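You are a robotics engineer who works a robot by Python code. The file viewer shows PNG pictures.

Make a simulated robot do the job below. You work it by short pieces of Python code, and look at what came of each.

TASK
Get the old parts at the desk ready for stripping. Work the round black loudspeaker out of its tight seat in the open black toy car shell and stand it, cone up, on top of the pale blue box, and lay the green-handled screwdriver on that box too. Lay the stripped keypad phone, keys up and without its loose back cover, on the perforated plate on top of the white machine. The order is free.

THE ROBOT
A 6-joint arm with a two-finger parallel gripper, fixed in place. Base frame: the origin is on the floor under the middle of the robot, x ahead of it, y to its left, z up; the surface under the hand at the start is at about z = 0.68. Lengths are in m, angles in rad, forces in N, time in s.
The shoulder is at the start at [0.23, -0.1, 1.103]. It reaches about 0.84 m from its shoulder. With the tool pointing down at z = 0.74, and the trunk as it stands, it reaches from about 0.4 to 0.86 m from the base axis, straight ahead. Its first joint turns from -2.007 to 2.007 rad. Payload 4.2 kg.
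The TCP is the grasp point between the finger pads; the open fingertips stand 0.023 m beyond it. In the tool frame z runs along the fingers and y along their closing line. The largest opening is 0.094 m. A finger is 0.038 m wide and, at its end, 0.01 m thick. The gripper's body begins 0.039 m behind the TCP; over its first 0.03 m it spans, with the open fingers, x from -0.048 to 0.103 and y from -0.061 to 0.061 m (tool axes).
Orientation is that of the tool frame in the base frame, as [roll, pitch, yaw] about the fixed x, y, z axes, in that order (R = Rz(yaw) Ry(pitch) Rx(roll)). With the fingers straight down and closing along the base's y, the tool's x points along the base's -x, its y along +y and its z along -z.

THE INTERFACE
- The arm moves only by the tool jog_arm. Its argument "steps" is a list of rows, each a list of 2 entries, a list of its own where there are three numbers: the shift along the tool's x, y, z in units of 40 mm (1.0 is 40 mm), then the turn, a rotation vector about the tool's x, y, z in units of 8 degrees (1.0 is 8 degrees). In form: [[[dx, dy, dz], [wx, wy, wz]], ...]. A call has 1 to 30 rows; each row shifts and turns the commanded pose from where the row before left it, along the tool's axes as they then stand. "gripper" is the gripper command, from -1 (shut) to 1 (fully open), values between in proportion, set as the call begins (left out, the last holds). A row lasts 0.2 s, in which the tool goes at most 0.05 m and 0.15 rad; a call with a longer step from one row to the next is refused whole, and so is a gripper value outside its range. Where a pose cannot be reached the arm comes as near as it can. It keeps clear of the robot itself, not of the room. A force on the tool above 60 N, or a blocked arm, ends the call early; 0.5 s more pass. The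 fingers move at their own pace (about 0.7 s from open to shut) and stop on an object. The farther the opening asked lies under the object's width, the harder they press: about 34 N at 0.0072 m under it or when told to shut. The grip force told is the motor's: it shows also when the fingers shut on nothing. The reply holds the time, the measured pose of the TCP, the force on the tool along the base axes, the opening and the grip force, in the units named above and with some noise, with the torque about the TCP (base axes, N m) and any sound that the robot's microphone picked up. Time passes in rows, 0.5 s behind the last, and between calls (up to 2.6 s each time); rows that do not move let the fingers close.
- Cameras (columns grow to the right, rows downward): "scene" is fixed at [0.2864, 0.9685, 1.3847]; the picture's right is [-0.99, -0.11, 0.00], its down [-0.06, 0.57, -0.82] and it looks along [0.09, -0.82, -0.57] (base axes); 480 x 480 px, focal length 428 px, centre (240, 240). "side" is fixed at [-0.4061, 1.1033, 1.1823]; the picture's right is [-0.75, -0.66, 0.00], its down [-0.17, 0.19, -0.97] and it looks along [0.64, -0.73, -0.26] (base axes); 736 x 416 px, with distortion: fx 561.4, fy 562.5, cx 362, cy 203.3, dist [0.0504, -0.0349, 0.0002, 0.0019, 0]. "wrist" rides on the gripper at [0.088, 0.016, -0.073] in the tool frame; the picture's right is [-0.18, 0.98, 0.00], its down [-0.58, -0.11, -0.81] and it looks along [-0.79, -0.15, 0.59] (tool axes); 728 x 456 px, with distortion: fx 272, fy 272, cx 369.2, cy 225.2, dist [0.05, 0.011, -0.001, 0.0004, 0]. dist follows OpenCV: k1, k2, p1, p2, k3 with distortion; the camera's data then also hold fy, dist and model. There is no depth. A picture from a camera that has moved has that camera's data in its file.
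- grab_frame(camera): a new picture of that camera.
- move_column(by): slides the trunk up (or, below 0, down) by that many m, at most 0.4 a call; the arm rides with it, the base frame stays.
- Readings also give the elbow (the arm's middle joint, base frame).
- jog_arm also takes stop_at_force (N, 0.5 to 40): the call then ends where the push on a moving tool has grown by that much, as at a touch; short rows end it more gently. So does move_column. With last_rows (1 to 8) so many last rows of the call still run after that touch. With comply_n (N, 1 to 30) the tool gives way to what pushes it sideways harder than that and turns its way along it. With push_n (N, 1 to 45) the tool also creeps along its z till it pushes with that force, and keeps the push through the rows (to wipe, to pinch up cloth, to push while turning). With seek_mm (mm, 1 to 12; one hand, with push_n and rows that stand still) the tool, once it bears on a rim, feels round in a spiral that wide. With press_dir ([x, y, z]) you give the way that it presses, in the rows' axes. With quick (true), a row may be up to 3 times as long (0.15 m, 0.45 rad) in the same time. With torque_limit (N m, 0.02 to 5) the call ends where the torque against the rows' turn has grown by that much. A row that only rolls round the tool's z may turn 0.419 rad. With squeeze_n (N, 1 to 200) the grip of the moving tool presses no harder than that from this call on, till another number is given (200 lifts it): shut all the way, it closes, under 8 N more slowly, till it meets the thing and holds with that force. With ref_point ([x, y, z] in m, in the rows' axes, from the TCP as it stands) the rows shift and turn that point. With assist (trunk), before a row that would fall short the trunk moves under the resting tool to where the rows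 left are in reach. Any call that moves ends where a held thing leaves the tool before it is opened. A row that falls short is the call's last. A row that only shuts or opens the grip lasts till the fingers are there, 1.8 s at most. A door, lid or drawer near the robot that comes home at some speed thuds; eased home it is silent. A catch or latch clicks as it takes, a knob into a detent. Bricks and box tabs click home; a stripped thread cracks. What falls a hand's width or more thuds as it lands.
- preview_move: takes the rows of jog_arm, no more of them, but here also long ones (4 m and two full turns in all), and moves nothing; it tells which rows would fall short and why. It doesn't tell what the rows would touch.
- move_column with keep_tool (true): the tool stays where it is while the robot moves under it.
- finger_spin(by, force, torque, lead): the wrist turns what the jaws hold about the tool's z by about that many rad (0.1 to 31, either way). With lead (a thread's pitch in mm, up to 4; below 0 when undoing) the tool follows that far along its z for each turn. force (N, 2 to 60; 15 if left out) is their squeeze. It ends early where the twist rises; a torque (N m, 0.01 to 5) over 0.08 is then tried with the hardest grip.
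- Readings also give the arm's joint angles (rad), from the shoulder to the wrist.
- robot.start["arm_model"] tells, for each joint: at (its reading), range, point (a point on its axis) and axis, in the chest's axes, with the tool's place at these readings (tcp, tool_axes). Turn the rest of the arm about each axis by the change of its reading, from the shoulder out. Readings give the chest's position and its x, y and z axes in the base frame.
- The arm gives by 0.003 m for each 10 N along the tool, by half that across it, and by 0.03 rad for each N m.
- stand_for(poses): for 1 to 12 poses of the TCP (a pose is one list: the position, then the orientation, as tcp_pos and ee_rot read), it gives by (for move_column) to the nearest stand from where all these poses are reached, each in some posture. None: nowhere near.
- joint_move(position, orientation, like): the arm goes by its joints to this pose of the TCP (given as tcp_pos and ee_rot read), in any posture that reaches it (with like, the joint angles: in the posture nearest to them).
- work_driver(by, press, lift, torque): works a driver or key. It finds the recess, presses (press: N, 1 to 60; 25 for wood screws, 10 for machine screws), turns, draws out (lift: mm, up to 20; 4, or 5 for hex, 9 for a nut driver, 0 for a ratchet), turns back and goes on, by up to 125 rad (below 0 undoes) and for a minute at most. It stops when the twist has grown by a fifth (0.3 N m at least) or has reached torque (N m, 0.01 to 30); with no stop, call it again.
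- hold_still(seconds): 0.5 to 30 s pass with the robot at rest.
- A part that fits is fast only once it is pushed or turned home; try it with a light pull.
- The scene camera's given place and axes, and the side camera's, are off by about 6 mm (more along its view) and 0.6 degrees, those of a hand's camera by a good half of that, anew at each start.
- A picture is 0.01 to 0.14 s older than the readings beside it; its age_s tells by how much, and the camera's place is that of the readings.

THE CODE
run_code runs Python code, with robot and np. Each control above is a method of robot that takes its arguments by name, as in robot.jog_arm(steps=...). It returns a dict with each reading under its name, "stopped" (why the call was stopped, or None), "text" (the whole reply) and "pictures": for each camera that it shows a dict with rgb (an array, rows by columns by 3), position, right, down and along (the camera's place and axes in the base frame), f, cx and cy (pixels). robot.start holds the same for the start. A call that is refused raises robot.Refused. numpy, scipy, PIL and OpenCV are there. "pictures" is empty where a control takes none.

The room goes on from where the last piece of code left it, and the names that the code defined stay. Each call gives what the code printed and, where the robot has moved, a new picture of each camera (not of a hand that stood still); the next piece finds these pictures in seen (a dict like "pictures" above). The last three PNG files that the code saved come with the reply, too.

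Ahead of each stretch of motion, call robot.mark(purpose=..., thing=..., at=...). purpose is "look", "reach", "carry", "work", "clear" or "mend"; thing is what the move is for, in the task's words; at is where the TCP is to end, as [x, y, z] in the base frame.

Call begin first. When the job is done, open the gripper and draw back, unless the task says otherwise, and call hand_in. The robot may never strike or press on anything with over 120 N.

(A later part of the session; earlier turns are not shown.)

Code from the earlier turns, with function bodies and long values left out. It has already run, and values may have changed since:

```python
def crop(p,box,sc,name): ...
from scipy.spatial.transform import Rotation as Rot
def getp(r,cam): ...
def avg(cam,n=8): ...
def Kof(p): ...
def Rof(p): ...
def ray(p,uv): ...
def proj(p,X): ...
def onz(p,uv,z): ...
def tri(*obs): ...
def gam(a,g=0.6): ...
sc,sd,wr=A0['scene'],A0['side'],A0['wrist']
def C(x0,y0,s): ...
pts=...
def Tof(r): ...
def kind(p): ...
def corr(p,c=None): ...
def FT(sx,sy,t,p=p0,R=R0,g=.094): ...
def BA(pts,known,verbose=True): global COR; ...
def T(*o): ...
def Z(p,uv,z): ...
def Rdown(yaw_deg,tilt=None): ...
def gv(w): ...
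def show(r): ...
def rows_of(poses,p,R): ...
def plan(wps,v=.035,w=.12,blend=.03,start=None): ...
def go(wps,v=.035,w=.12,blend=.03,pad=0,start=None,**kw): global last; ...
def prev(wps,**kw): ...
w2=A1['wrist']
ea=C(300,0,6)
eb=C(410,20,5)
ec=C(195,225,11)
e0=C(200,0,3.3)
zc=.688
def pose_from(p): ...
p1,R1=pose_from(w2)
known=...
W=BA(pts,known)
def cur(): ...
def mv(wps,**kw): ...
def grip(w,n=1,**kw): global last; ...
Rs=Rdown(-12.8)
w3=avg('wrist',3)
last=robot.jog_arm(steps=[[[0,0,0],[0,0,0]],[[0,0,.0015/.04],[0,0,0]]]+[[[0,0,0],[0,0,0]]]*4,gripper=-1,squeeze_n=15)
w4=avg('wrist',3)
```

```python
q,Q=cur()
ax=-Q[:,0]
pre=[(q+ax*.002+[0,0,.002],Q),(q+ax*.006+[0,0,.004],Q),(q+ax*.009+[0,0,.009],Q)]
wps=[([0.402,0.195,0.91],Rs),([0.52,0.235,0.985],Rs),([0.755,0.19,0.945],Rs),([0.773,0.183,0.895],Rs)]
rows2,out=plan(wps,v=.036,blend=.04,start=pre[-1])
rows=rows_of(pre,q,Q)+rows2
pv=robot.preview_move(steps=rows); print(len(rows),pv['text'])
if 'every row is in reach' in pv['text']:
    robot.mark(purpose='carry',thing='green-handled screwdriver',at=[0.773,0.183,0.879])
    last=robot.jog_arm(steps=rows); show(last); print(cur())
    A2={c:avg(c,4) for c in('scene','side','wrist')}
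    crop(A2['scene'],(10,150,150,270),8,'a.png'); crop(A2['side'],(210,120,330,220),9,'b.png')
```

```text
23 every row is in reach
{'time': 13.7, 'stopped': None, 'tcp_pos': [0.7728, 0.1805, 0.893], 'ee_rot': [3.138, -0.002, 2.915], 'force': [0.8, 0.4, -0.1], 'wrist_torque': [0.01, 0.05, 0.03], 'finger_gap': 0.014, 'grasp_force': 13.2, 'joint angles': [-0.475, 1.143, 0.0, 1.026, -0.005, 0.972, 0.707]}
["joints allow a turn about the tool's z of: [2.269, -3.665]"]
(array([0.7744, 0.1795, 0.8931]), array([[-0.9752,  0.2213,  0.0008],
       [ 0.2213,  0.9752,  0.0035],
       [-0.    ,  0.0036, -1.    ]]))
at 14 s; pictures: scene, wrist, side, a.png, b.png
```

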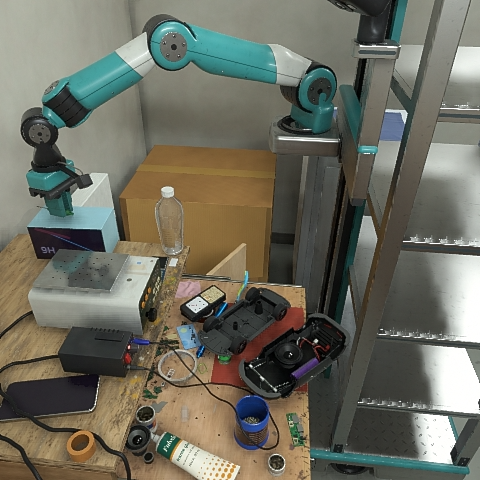

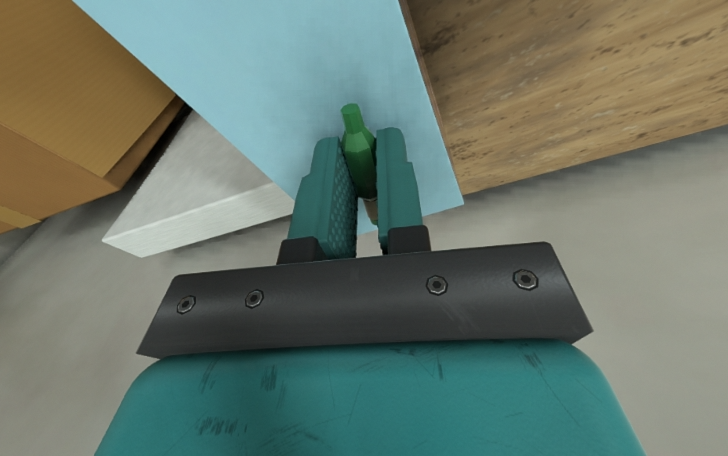

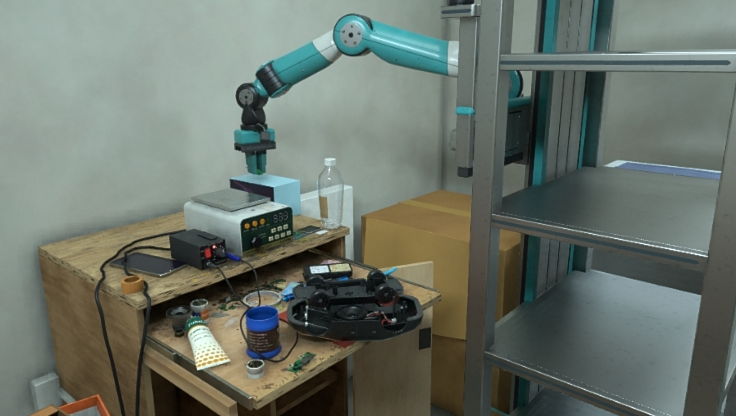

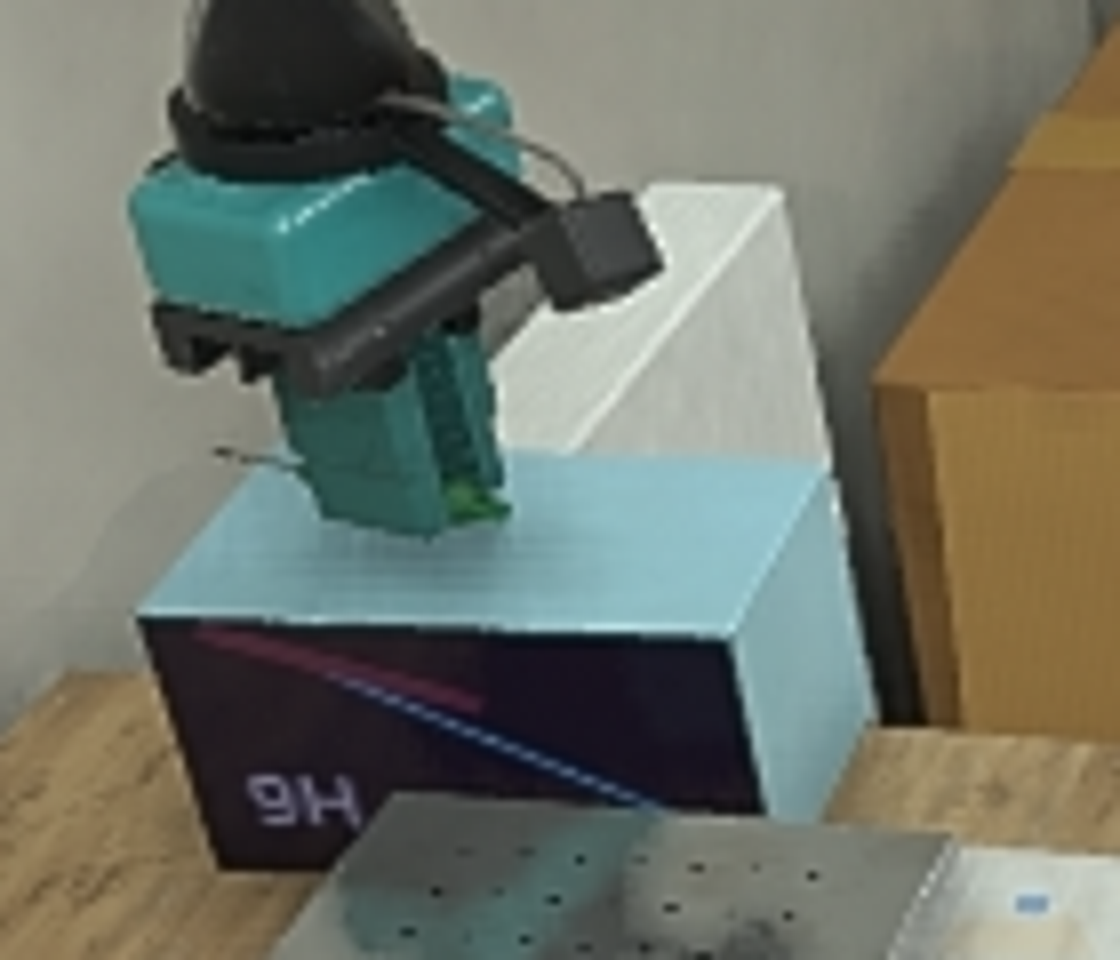

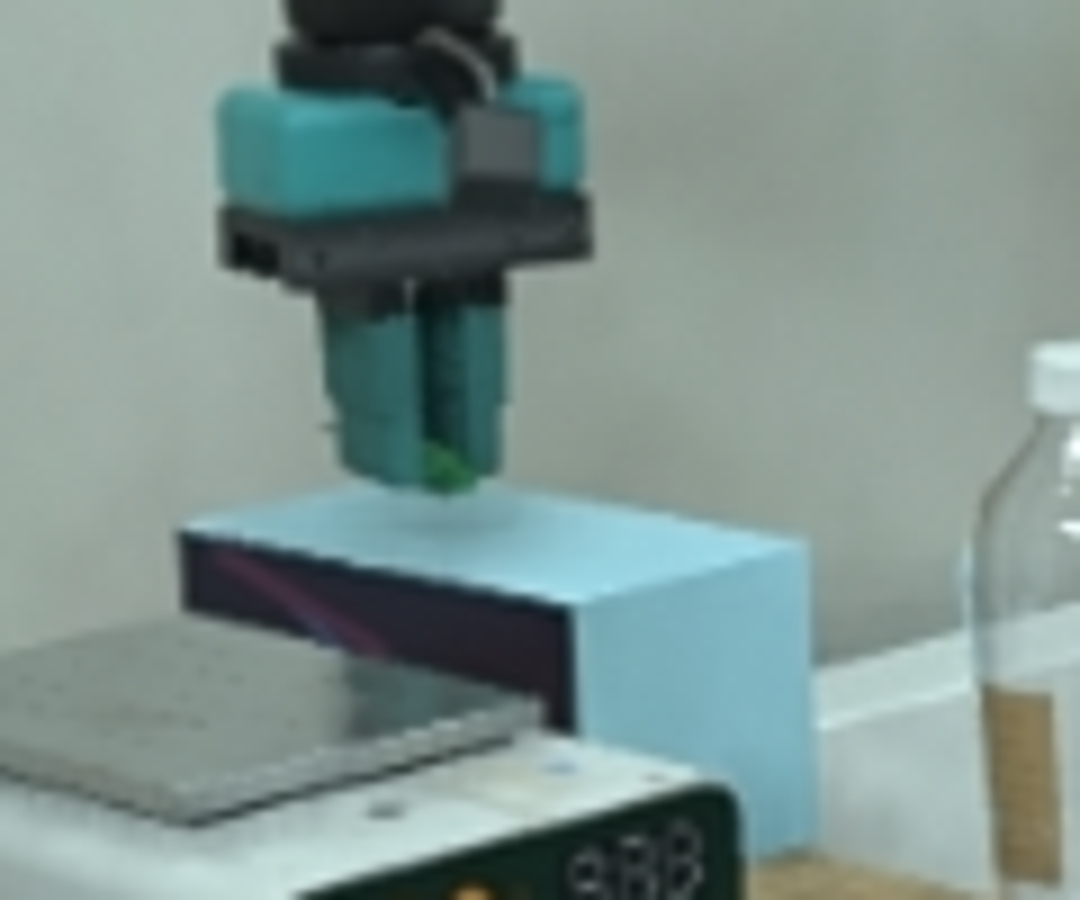

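```python
q,Q=cur()
print('corner',Z(A2['wrist'],(464,204),.852))
robot.mark(purpose='carry',thing='green-handled screwdriver',at=[0.773,0.181,0.879])
mv([(q+[0,0.001,-.017],Q)],v=.0025,stop_at_force=2)
```

```text
corner [0.8421 0.2172 0.852 ]
{'time': 15.9, 'stopped': "stopped in row 9: the force on the tool changed by as much as was asked; the commanded pose now lies on the row's line, as far along as the tool got", 'tcp_pos': [0.7733, 0.1809, 0.8789], 'ee_rot': [3.138, -0.002, 2.915], 'force': [-0.6, 0.6, 0.2], 'wrist_torque': [0.02, 0.04, -0.04], 'finger_gap': 0.014, 'grasp_force': 13.3, 'joint angles': [-0.475, 1.175, 0.0, 1.011, -0.005, 0.956, 0.707]}
["joints allow a turn about the tool's z of: [2.269, -3.665]", "stopped in row 9: the force on the tool changed by as much as was asked; the commanded pose now lies on the row's line, as far along as the tool got"]
cam-based [0.775  0.1821 0.8785] [  0.1497   0.1055 -12.7692]
at 16 s; pictures: scene, wrist, side
```

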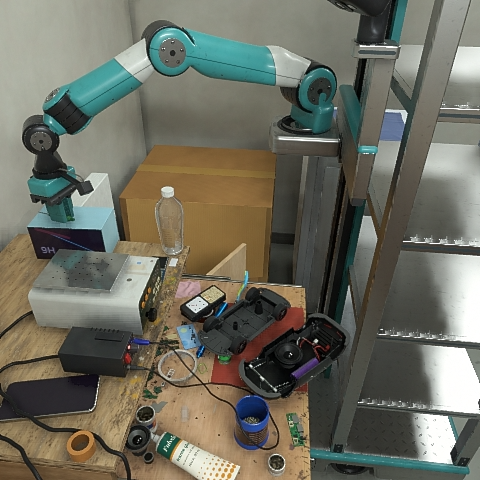

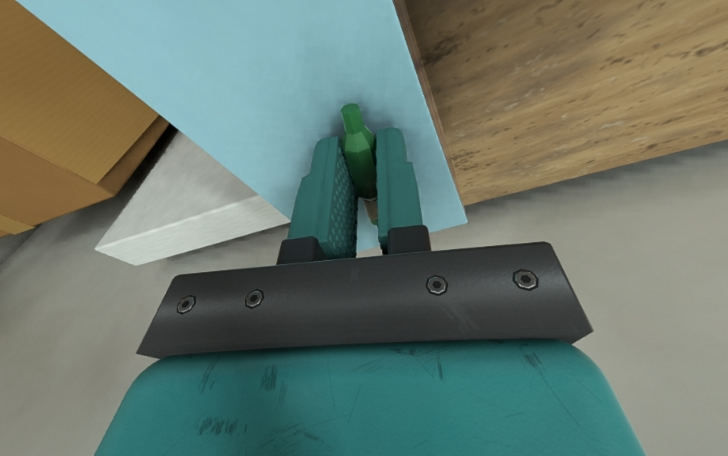

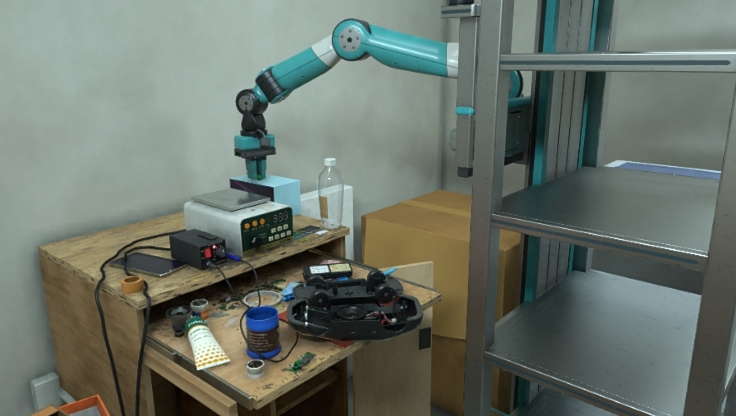

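```python
crop(gam(w2['rgb'],.5),(420,40,520,110),12,'a.png')
crop(gam(w4['rgb'],.5),(425,125,545,255),9,'b.png')
crop(gam(w2['rgb'],.5),(550,65,655,185),9,'c.png')
g3=C(430,100,4)
for k,uv in dict(d1=(709,527),d2=(680,451),d3=(735,587),d4=(889,488),d5=(826,455),d6=(576,528),ok=(448,483)).items():
    print(k,W[k],T(*(pts[k]+[(w3,g3(*uv))])),T(pts[k][-1],(w3,g3(*uv)))[0])
```

```text
d1 [0.454  0.2752 0.7066] (array([0.4539, 0.2752, 0.7063]), [0.0004755032407171495, 0.0004397425126086662, 0.0003244691022625238, 0.0004518298682578999]) [0.4558 0.276  0.7048]
d2 [0.4379 0.27   0.7059] (array([0.4378, 0.2701, 0.7054]), [0.0003633390176575608, 0.00038350124322006205, 0.0004667591283403895, 0.000530969620294523]) [0.4401 0.2711 0.7035]
d3 [0.4684 0.28   0.7077] (array([0.4686, 0.2799, 0.7073]), [3.2885944013848565e-05, 0.0005747714070743441, 0.0002589826226058244, 0.000582760027823453]) [0.4704 0.2809 0.7058]
d4 [0.4533 0.29   0.7065] (array([0.4533, 0.29  , 0.7061]), [0.0004203413466095798, 0.0004510730846065918, 0.00026812993460995614, 0.0007798136666943606]) [0.4556 0.2914 0.704 ]
d5 [0.4451 0.2833 0.7054] (array([0.4451, 0.2834, 0.7049]), [0.00021065323074747486, 0.00020081553057978824, 0.00044190098840167817, 0.0004256381295813206]) [0.447  0.2844 0.7034]
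d6 [0.4483 0.2622 0.7069] (array([0.4483, 0.2622, 0.7064]), [0.0004454420391904459, 0.000392085913864439, 0.00039683932696751335, 0.0005336130135702388]) [0.4505 0.263  0.7046]
ok [0.4335 0.2492 0.7064] (array([0.4335, 0.249 , 0.7061]), [0.00034296601163678105, 0.00042150276102100525, 0.0002444138014387564, 0.0006075626397021311]) [0.4352 0.2495 0.7044]
at 16 s; pictures: a.png, b.png, c.png
```

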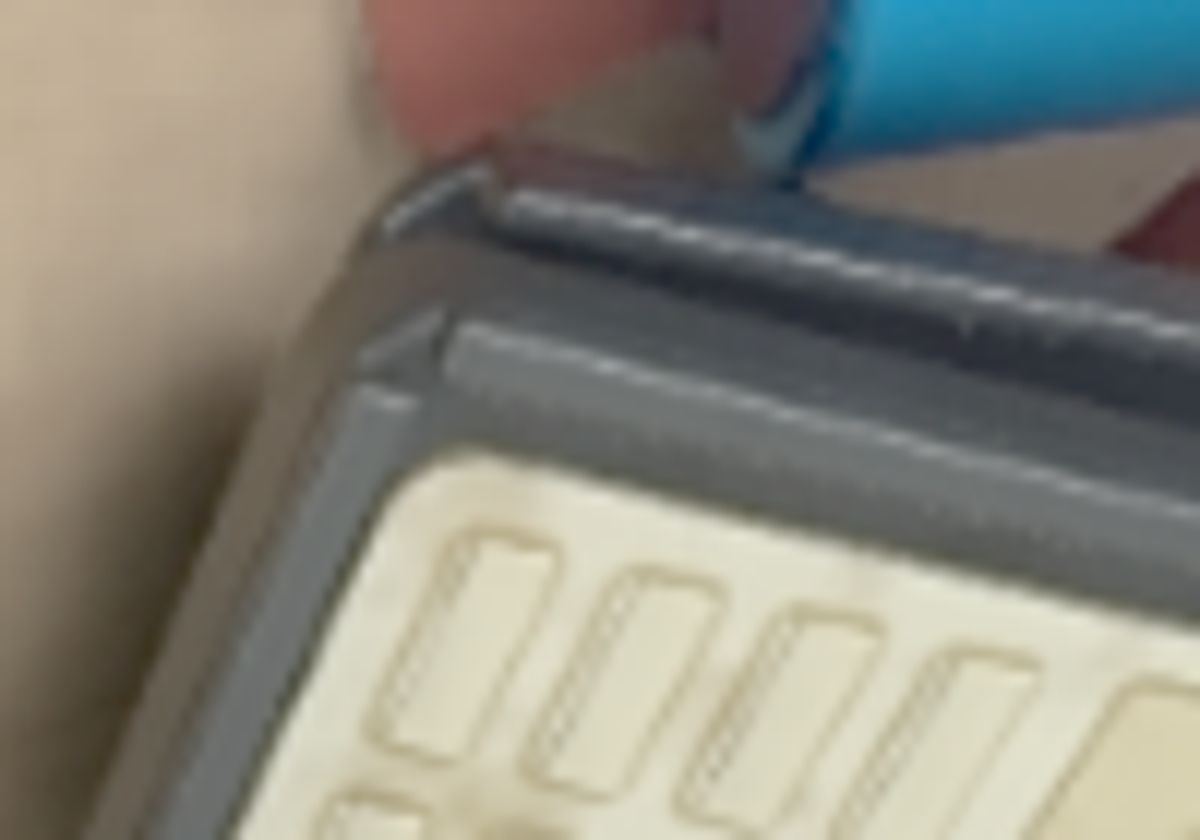

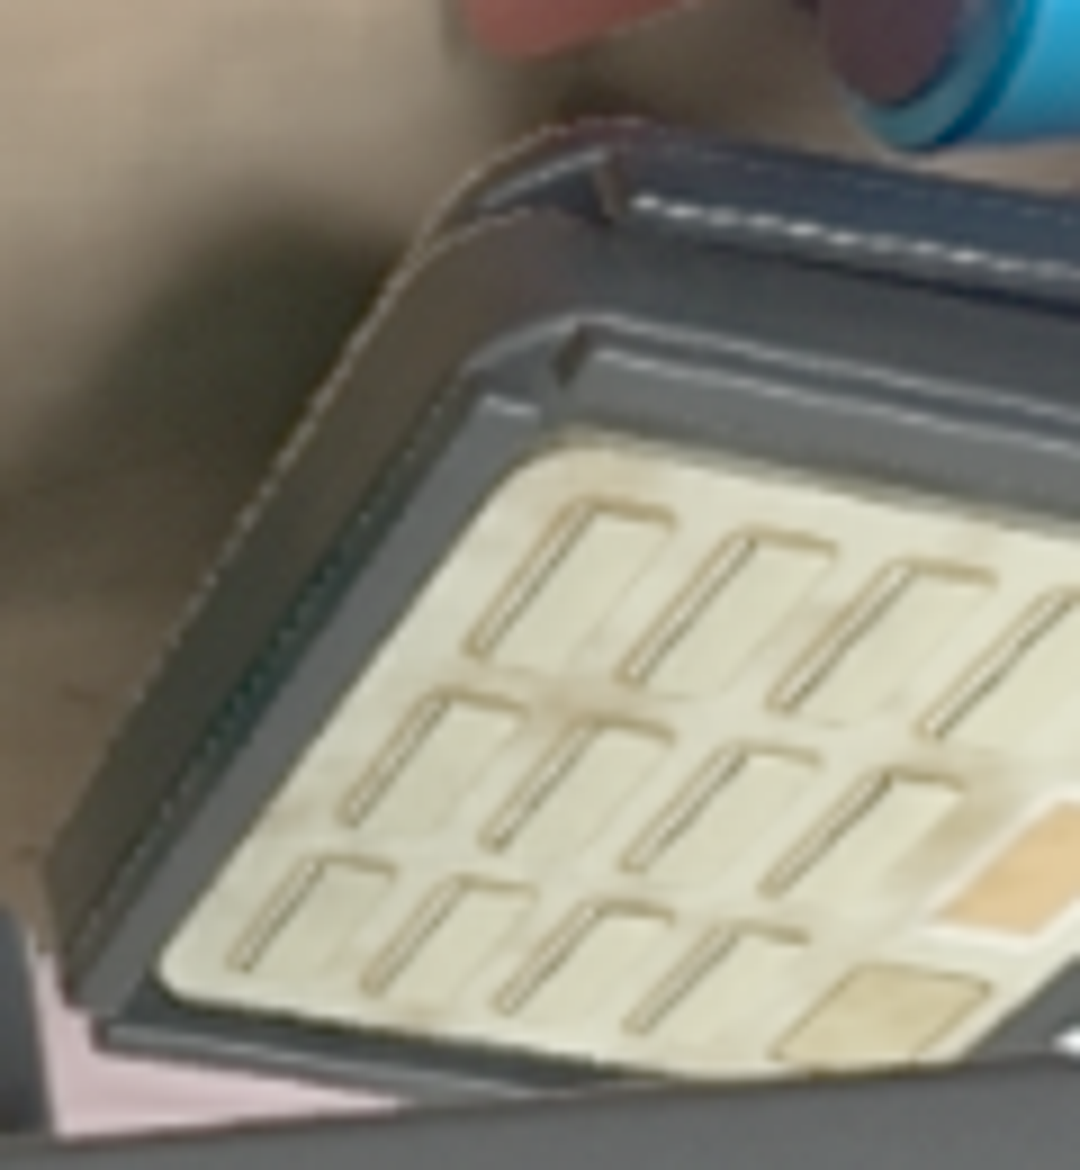

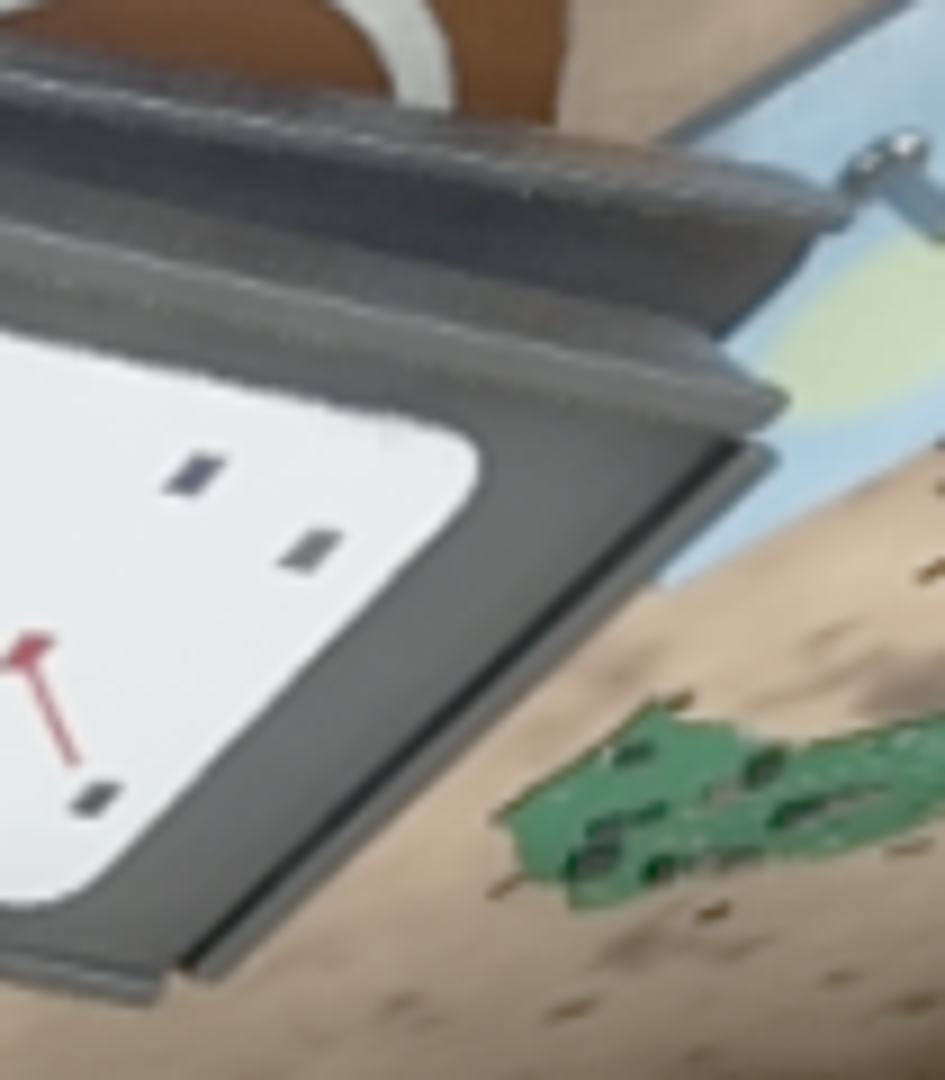

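```python
ha=C(420,40,12); hb=C(425,125,9); hc=C(550,65,9)
bias=np.array([.002,.001,-.002])
F={}
for n,a,b in [('nearbar',ha(462,322),hb(592,350)),('coverwall',ha(512,195),hb(633,200)),('endbar',ha(362,388),hb(485,398)),('bodytop',ha(445,308),hb(585,315)),('bodylow',ha(440,232),hb(550,205)),('coverfloor',ha(490,170),hb(610,150)),('farbar',hc(155,1003),g3(755,673)),('endbar2',hc(210,982),g3(790,665))]:
    X,e=T((w2,a),(w4,b)); F[n]=X-bias; print(n,F[n],e)
D=np.array([W[k] for k in('d1','d2','d3','d4','d5','d6','ok')])
co=np.linalg.lstsq(np.c_[D[:,:2],np.ones(7)],D[:,2],rcond=None)[0]; print(co)
nrm=np.array([-co[0],-co[1],1]);nrm/=np.linalg.norm(nrm); c0=D.mean(0)
def onpl(p,uv,h=0):
    o,v=ray(corr(p),uv); return o+v*((c0+nrm*h-o)@nrm)/(v@nrm)
h=.0015
n1=onpl(w2,ha(462,322),h); n2=onpl(w2,hc(790,398),h); f2=onpl(w2,hc(155,1003),h); f1=onpl(w2,eb(95,652),h); f0=onpl(w4,hb(95,1047),h)
print(n1,n2,f0,f1,f2)
u=(n2-n1)/np.linalg.norm(n2-n1); print(u,np.degrees(np.arctan2(u[1],u[0])),np.linalg.norm(n2-n1),np.linalg.norm(f2-n2), np.degrees(np.arctan2(*(f2-f1)[1::-1])))
pc=(n1+f2)/2; print('centre',pc)
print('cover end',Z(w2,hc(850,210),.700),Z(w2,hc(850,210),.697))
print('tape',Z(w2,eb(1015,240),.692),Z(w2,eb(880,100),.692),Z(w2,eb(600,210),.692))
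crop(gam(sc['rgb'],.5),(175,280,235,330),16,'a.png')
crop(gam(sd['rgb'],.5),(297,257,360,287),18,'b.png')
```

```text
nearbar [0.3918 0.2311 0.7031] [0.0002088957301254871, 0.00020889573012552778]
coverwall [0.3918 0.2344 0.6954] [0.00015913690247085574, 0.0001591369024709266]
endbar [0.3925 0.2269 0.7033] [0.00023124235925852223, 0.00023124235925857563]
bodytop [0.3922 0.231  0.7008] [0.00010194616181101702, 0.00010194616181105085]
bodylow [0.3936 0.2318 0.6923] [0.00015160584111595756, 0.00015160584111598654]
coverfloor [0.3925 0.2343 0.6913] [9.69265811311878e-06, 9.692658113188428e-06]
farbar [0.4894 0.2849 0.7103] [0.0001408985817158316, 0.00014089858171573977]
endbar2 [0.4889 0.2883 0.71  ] [0.00022360405199854712, 0.00022360405199862345]
[ 0.0744 -0.0423  0.6846]
[0.3914 0.2319 0.7055] [0.453  0.3117 0.7067] [0.4251 0.2038 0.7092] [0.4304 0.2079 0.7094] [0.4886 0.2847 0.7105]
[0.611  0.7916 0.012 ] 52.33838729877989 0.10082383880379561 0.04488280937808696 52.84745593728587
centre [0.44   0.2583 0.708 ]
cover end [0.4468 0.3153 0.7   ] [0.4495 0.3173 0.697 ]
tape [0.4339 0.3035 0.692 ] [0.4131 0.289  0.692 ] [0.4121 0.2662 0.692 ]
at 16 s; pictures: a.png, b.png
```

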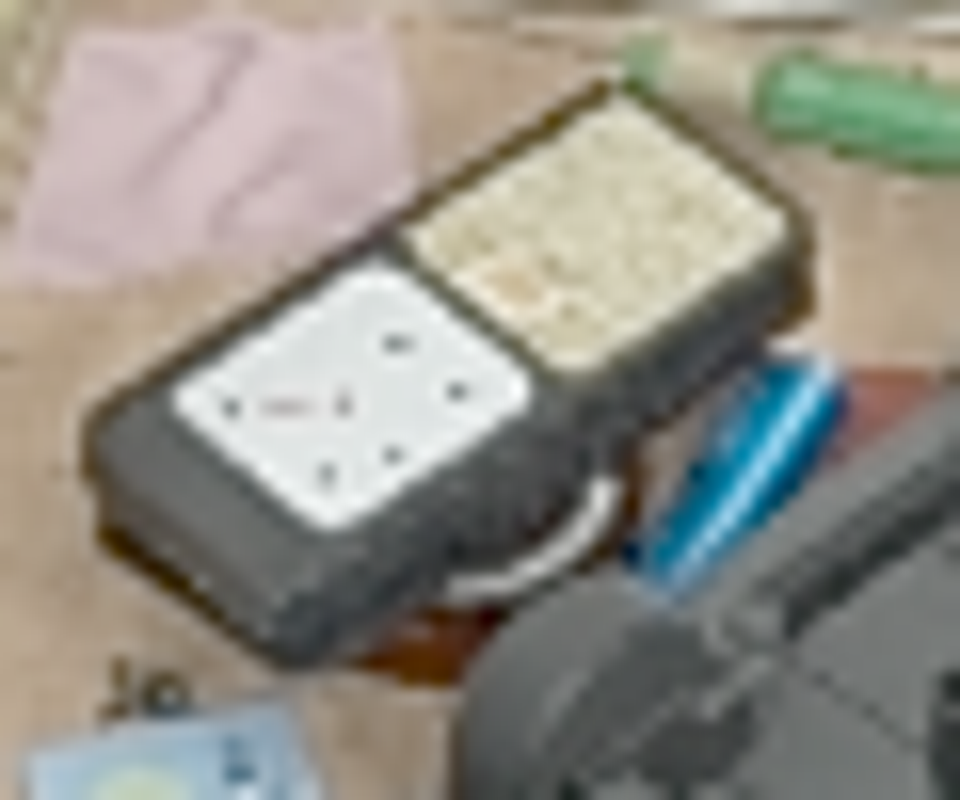

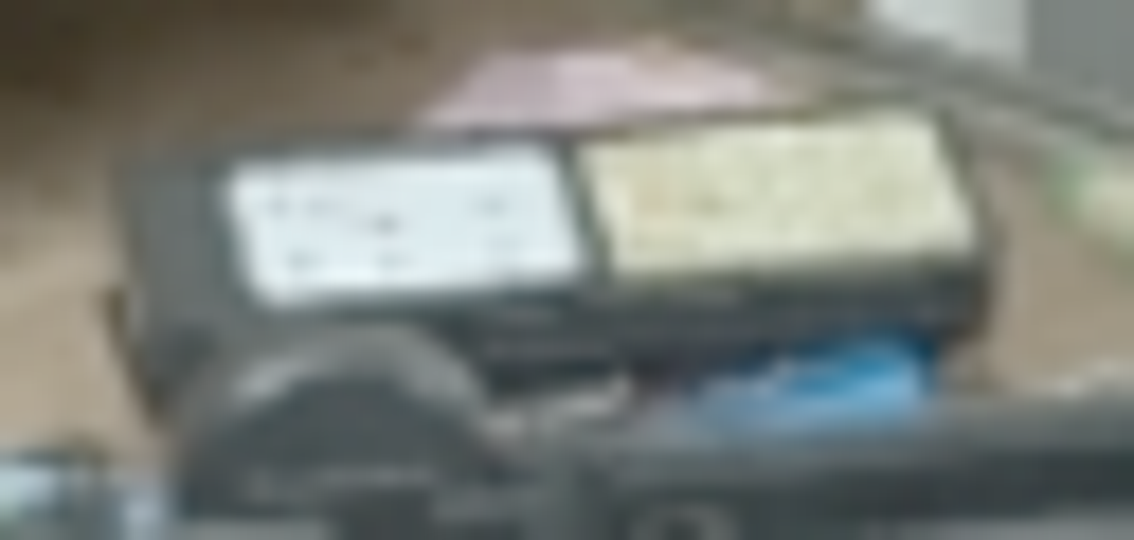

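```python
robot.mark(purpose='clear',thing='green-handled screwdriver',at=[0.773,0.181,0.905])
Z0=[[0,0,0],[0,0,0]]
last=robot.jog_arm(steps=[Z0]*3+[[[0,0,-.2],[0,0,0]],[[0,0,-.45],[0,0,0]]],gripper=gv(.028)); show(last)
```

```text
{'time': 17.6, 'stopped': None, 'tcp_pos': [0.7726, 0.1808, 0.9037], 'ee_rot': [3.138, -0.002, 2.915], 'force': [0.1, -0.2, 0.2], 'wrist_torque': [0.01, 0.02, 0.02], 'finger_gap': 0.0282, 'grasp_force': 0.0, 'joint angles': [-0.478, 1.124, 0.0, 1.03, -0.005, 0.99, 0.709]}
["joints allow a turn about the tool's z of: [2.269, -3.665]"]
at 18 s; pictures: scene, wrist, side
```

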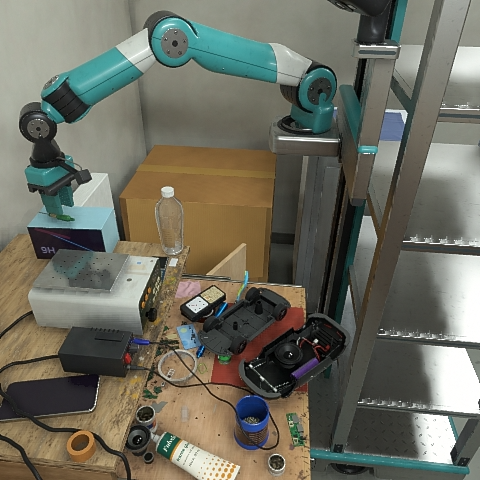

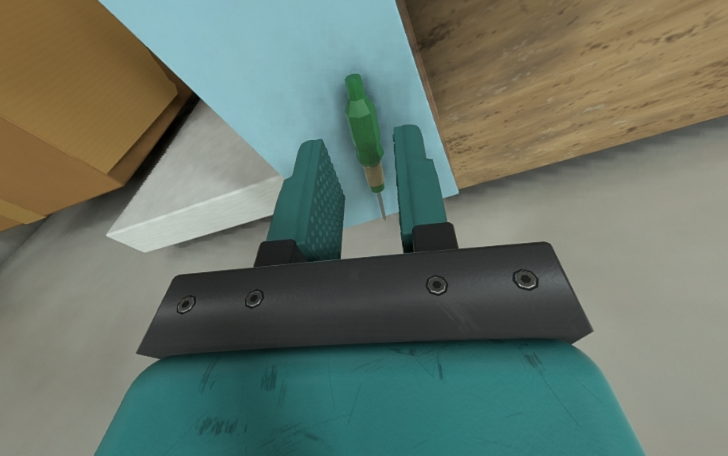

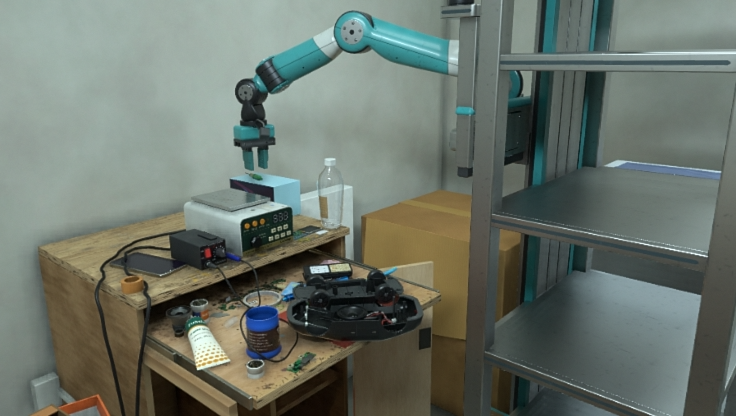

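```python
w5=avg('wrist',2)
print('driver',Z(w5,(353,77),.8585),Z(w5,(385,220),.8585),'corner',Z(w5,(458,193),.8515))
def Rfrom(zdir,xdir):
    z=np.array(zdir,float);z/=np.linalg.norm(z); x=np.array(xdir,float); x=x-z*(x@z); x/=np.linalg.norm(x); return np.c_[x,np.cross(z,x),z]
up=np.array([np.cos(np.radians(52.6)),np.sin(np.radians(52.6)),0])
Rp=Rfrom(-nrm,-up)
gp=pc+nrm*(.023-.007)
pre=gp+nrm*.04
wps=[([0.755,0.19,0.96],Rdown(-8)),([0.56,0.255,0.985],Rdown(20)),([0.435,0.262,0.93],Rdown(42)),([0.434,0.261,0.82],Rp),(pre,Rp)]
rows,out=plan(wps,v=.036,blend=.035,start=cur()); pv=robot.preview_move(steps=rows); print(len(rows),pv['text'],gp)
if 'every row is in reach' in pv['text']:
    robot.mark(purpose='reach',thing='stripped keypad phone',at=gp.tolist())
    mv(wps,v=.036,blend=.035,gripper=gv(.060))
    A3={c:avg(c,4) for c in('scene','side','wrist')}
    crop(gam(A3['wrist']['rgb']),(240,0,510,270),4,'a.png')
```

```text
driver [0.7441 0.1877 0.8585] [0.8421 0.1647 0.8585] corner [0.8427 0.217  0.8515]
18 every row is in reach [0.4388 0.259  0.7239]
{'time': 21.5, 'stopped': None, 'tcp_pos': [0.4357, 0.262, 0.7627], 'ee_rot': [-3.058, 0.011, -2.228], 'force': [-1.0, -0.8, 0.4], 'wrist_torque': [-0.01, 0.03, 0.02], 'finger_gap': 0.0601, 'grasp_force': 0.0, 'joint angles': [-1.105, 1.073, 0.0, 1.888, 0.086, 0.185, 0.178]}
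["joints allow a turn about the tool's z of: [2.793, -3.142]"]
cam-based [0.4363 0.2629 0.763 ] [-4.7846 -0.5821 52.4486]
at 22 s; pictures: scene, wrist, side, a.png
```

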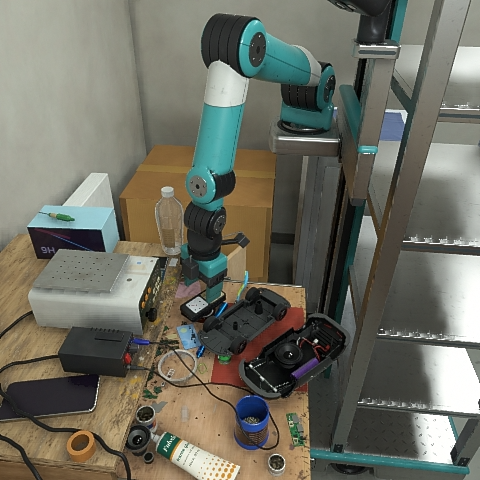

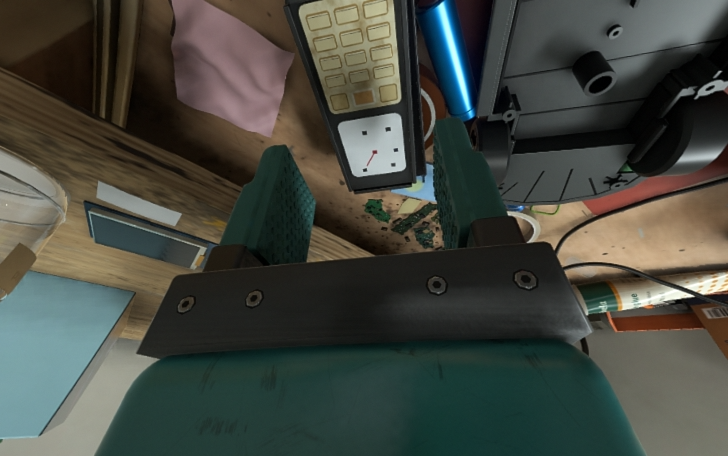

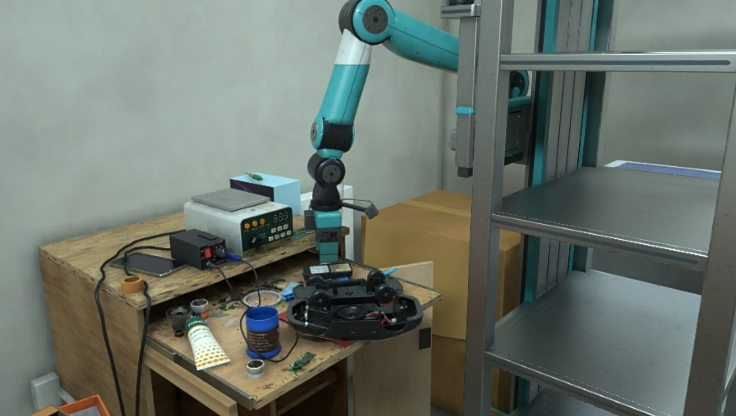

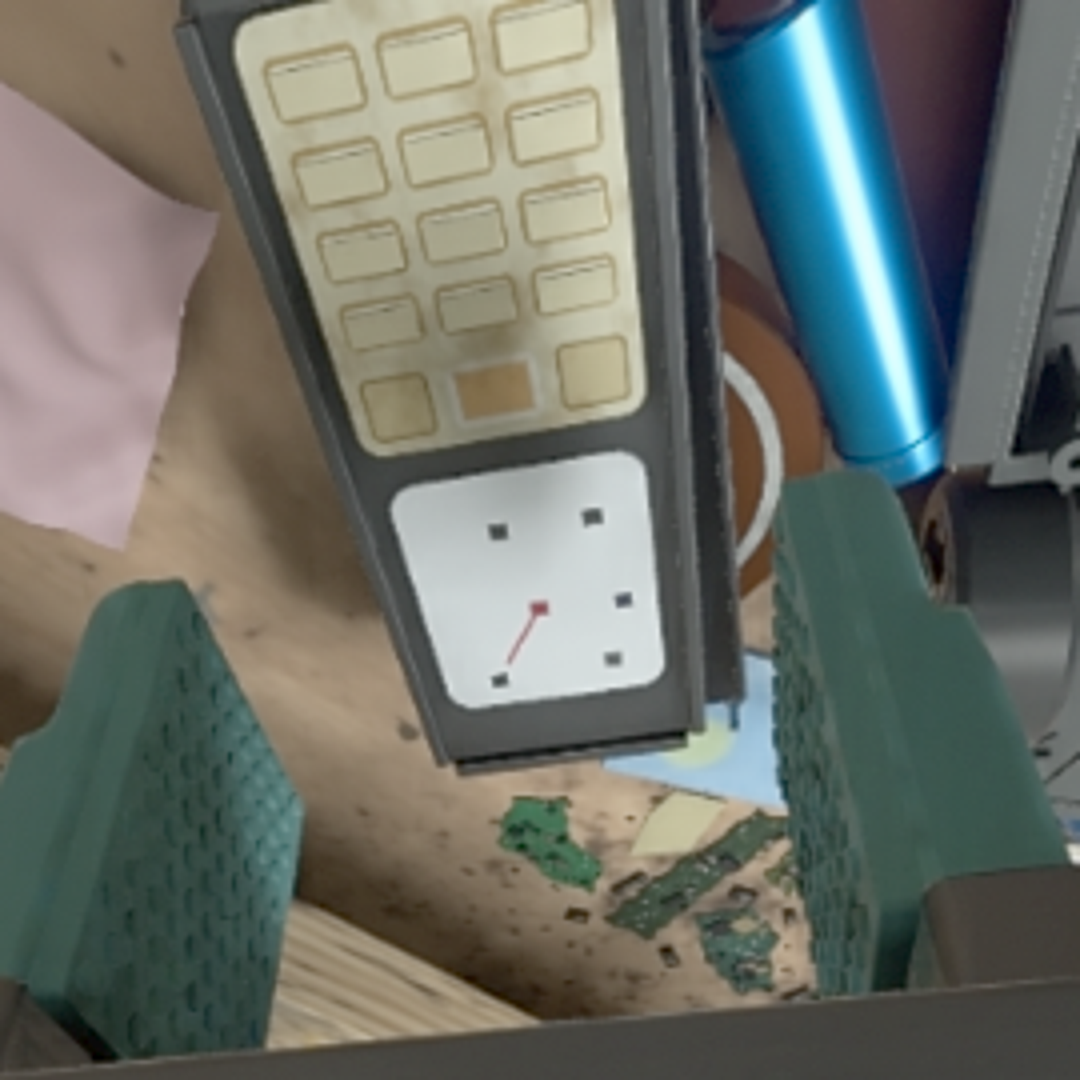

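```python
w6=A3['wrist']; ia=C(240,0,4)
for k,uv in dict(d1=(540,608),d2=(593,517),d3=(500,680),d4=(613,659),d5=(624,600),d6=(498,531),ok=(495,391),cl2=(123,550)).items(): pts[k].append((w6,ia(*uv)))
pts['f2']=[(w2,hc(155,1003)),(w6,ia(439,768))]
pts['n2']=[(w2,hc(790,398)),(w6,ia(705,731))]
pts['cov2']=[(w2,hc(852,210)),(w6,ia(745,697))]
pts['f0']=[(w4,hb(95,1047)),(w6,ia(174,28))]
W=BA(pts,known,verbose=False)
q,Q=cur()
for k in('d1','d2','d3','d4','d5','d6','ok','cl2','f2','n2','cov2','f0'):
    print(k,W[k],'tool',Q.T@(W[k]-q),[np.round(proj(corr(p),W[k])[0]-uv,1).tolist() for p,uv in pts[k]])
D=np.array([W[k] for k in('d1','d2','d3','d4','d5','d6','ok')])
co=np.linalg.lstsq(np.c_[D[:,:2],np.ones(7)],D[:,2],rcond=None)[0]; print(co)
nrm=np.array([-co[0],-co[1],1]);nrm/=np.linalg.norm(nrm); c0=D.mean(0)
for n,uv,h in [('f0',(174,28),.0015),('f2',(439,768),.0015),('n0',(668,5),.0015),('n2',(705,731),.0015),('cov0',(702,5),-.007),('cov2',(745,697),-.007)]:
    print(n,Q.T@(onpl(w6,ia(*uv),h)-q))
print('desk edge',Z(w6,(0,93),.76),Z(w6,(235,205),.76),Z(w6,(0,66),.742),Z(w6,(240,187),.742))
print('wheel',Z(w6,ia(950,600),.715),Z(w6,ia(925,540),.70))
```

```text
[[ 0.0046  0.001  -0.0021  0.0032 -0.0042  0.0127]
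 [ 0.0107  0.0008  0.0022  0.0025  0.0068 -0.004 ]
 [-0.      0.0022  0.0036  0.0011 -0.0125  0.0109]]
d1 [0.4505 0.2751 0.7074] tool [-0.0178  0.0009  0.0559] [[-0.0, -0.3], [-0.1, -0.2], [-0.0, -0.2], [-0.2, 0.2]]
d2 [0.4346 0.2697 0.7069] tool [-0.0038  0.0102  0.0555] [[0.0, -0.0], [-0.1, -0.3], [0.0, -0.2], [-0.1, 0.1]]
d3 [0.4648 0.2801 0.7082] tool [-0.0305 -0.0074  0.0559] [[0.0, -0.1], [0.4, 0.2], [-0.1, -0.2], [-0.2, 0.4]]
d4 [0.4498 0.2898 0.707 ] tool [-0.029   0.0104  0.0557] [[-0.1, -0.1], [0.1, 0.1], [-0.1, -0.2], [-0.0, 0.3]]
d5 [0.4414 0.283  0.7064] tool [-0.0185  0.0129  0.0559] [[0.0, -0.0], [0.2, -0.4], [0.0, -0.4], [-0.3, 0.2]]
d6 [0.445  0.2621 0.7078] tool [-0.0041 -0.0027  0.0557] [[0.1, -0.3], [-0.0, -0.2], [-0.2, -0.3], [-0.1, 0.4]]
ok [0.4307 0.249  0.7073] tool [0.015  0.0006 0.0557] [[0.0, -0.1], [-0.1, 0.0], [-0.1, 0.0], [0.1, 0.1]]
cl2 [0.5116 0.2308 0.6814] tool [-0.0196 -0.0721  0.0882] [[0.5, -0.7], [0.3, 0.4], [0.1, -0.2], [-0.9, 0.2]]
f2 [0.4858 0.2854 0.7102] tool [-0.0475 -0.021   0.0553] [[-0.1, -0.1], [0.1, 0.2]]
n2 [0.45   0.3118 0.7064] tool [-0.0466  0.0238  0.0553] [[-0.2, -0.2], [0.1, 0.4]]
cov2 [0.4453 0.3166 0.6981] tool [-0.0474  0.031   0.0631] [[-0.1, -0.1], [0.0, 0.1]]
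f0 [0.4261 0.2045 0.7082] tool [ 0.053  -0.0228  0.0564] [[1.6, -0.1], [-0.3, -0.2]]
[ 0.0639 -0.0425  0.6904]
f0 [ 0.0535 -0.0221  0.0541]
f2 [-0.0466 -0.0208  0.0546]
n0 [0.0477 0.0228 0.0538]
n2 [-0.0451  0.0236  0.0543]
cov0 [0.0447 0.0265 0.0623]
cov2 [-0.047   0.031   0.0627]
desk edge [0.4816 0.159  0.76  ] [0.4832 0.2247 0.76  ] [0.4948 0.1483 0.742 ] [0.4944 0.2248 0.742 ]
wheel [0.4061 0.3071 0.715 ] [0.4082 0.308  0.7   ]
at 22 s; pictures: none, as the robot has not moved
```

```python
q,Q=cur()
tg=q+Q@np.array([.003,.0008,.0378]); print(tg)
robot.mark(purpose='reach',thing='stripped keypad phone',at=tg.tolist())
mv([(tg,Q)],v=.008,stop_at_force=2.5)
q2,Q2=cur(); print(Q.T@(q2-q))
A4={c:avg(c,4) for c in('scene','side','wrist')}
crop(gam(A4['wrist']['rgb']),(240,0,510,270),4,'a.png')
crop(gam(A4['scene']['rgb'],.5),(175,270,235,330),16,'b.png')
crop(gam(A4['side']['rgb'],.5),(297,237,360,287),18,'c.png')
```

```text
[0.4366 0.2594 0.7253]
{'time': 23.7, 'stopped': None, 'tcp_pos': [0.436, 0.2581, 0.7242], 'ee_rot': [-3.058, 0.011, -2.23], 'force': [0.9, -0.1, 0.0], 'wrist_torque': [-0.03, -0.01, -0.01], 'finger_gap': 0.0601, 'grasp_force': 0.1, 'joint angles': [-1.098, 1.176, 0.0, 1.834, 0.086, 0.136, 0.176]}
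["joints allow a turn about the tool's z of: [2.793, -3.142]"]
cam-based [0.4381 0.2592 0.7252] [-4.8476 -0.6849 52.3922]
[ 0.0022 -0.0005  0.038 ]
at 24 s; pictures: scene, wrist, side, a.png, b.png, c.png
```

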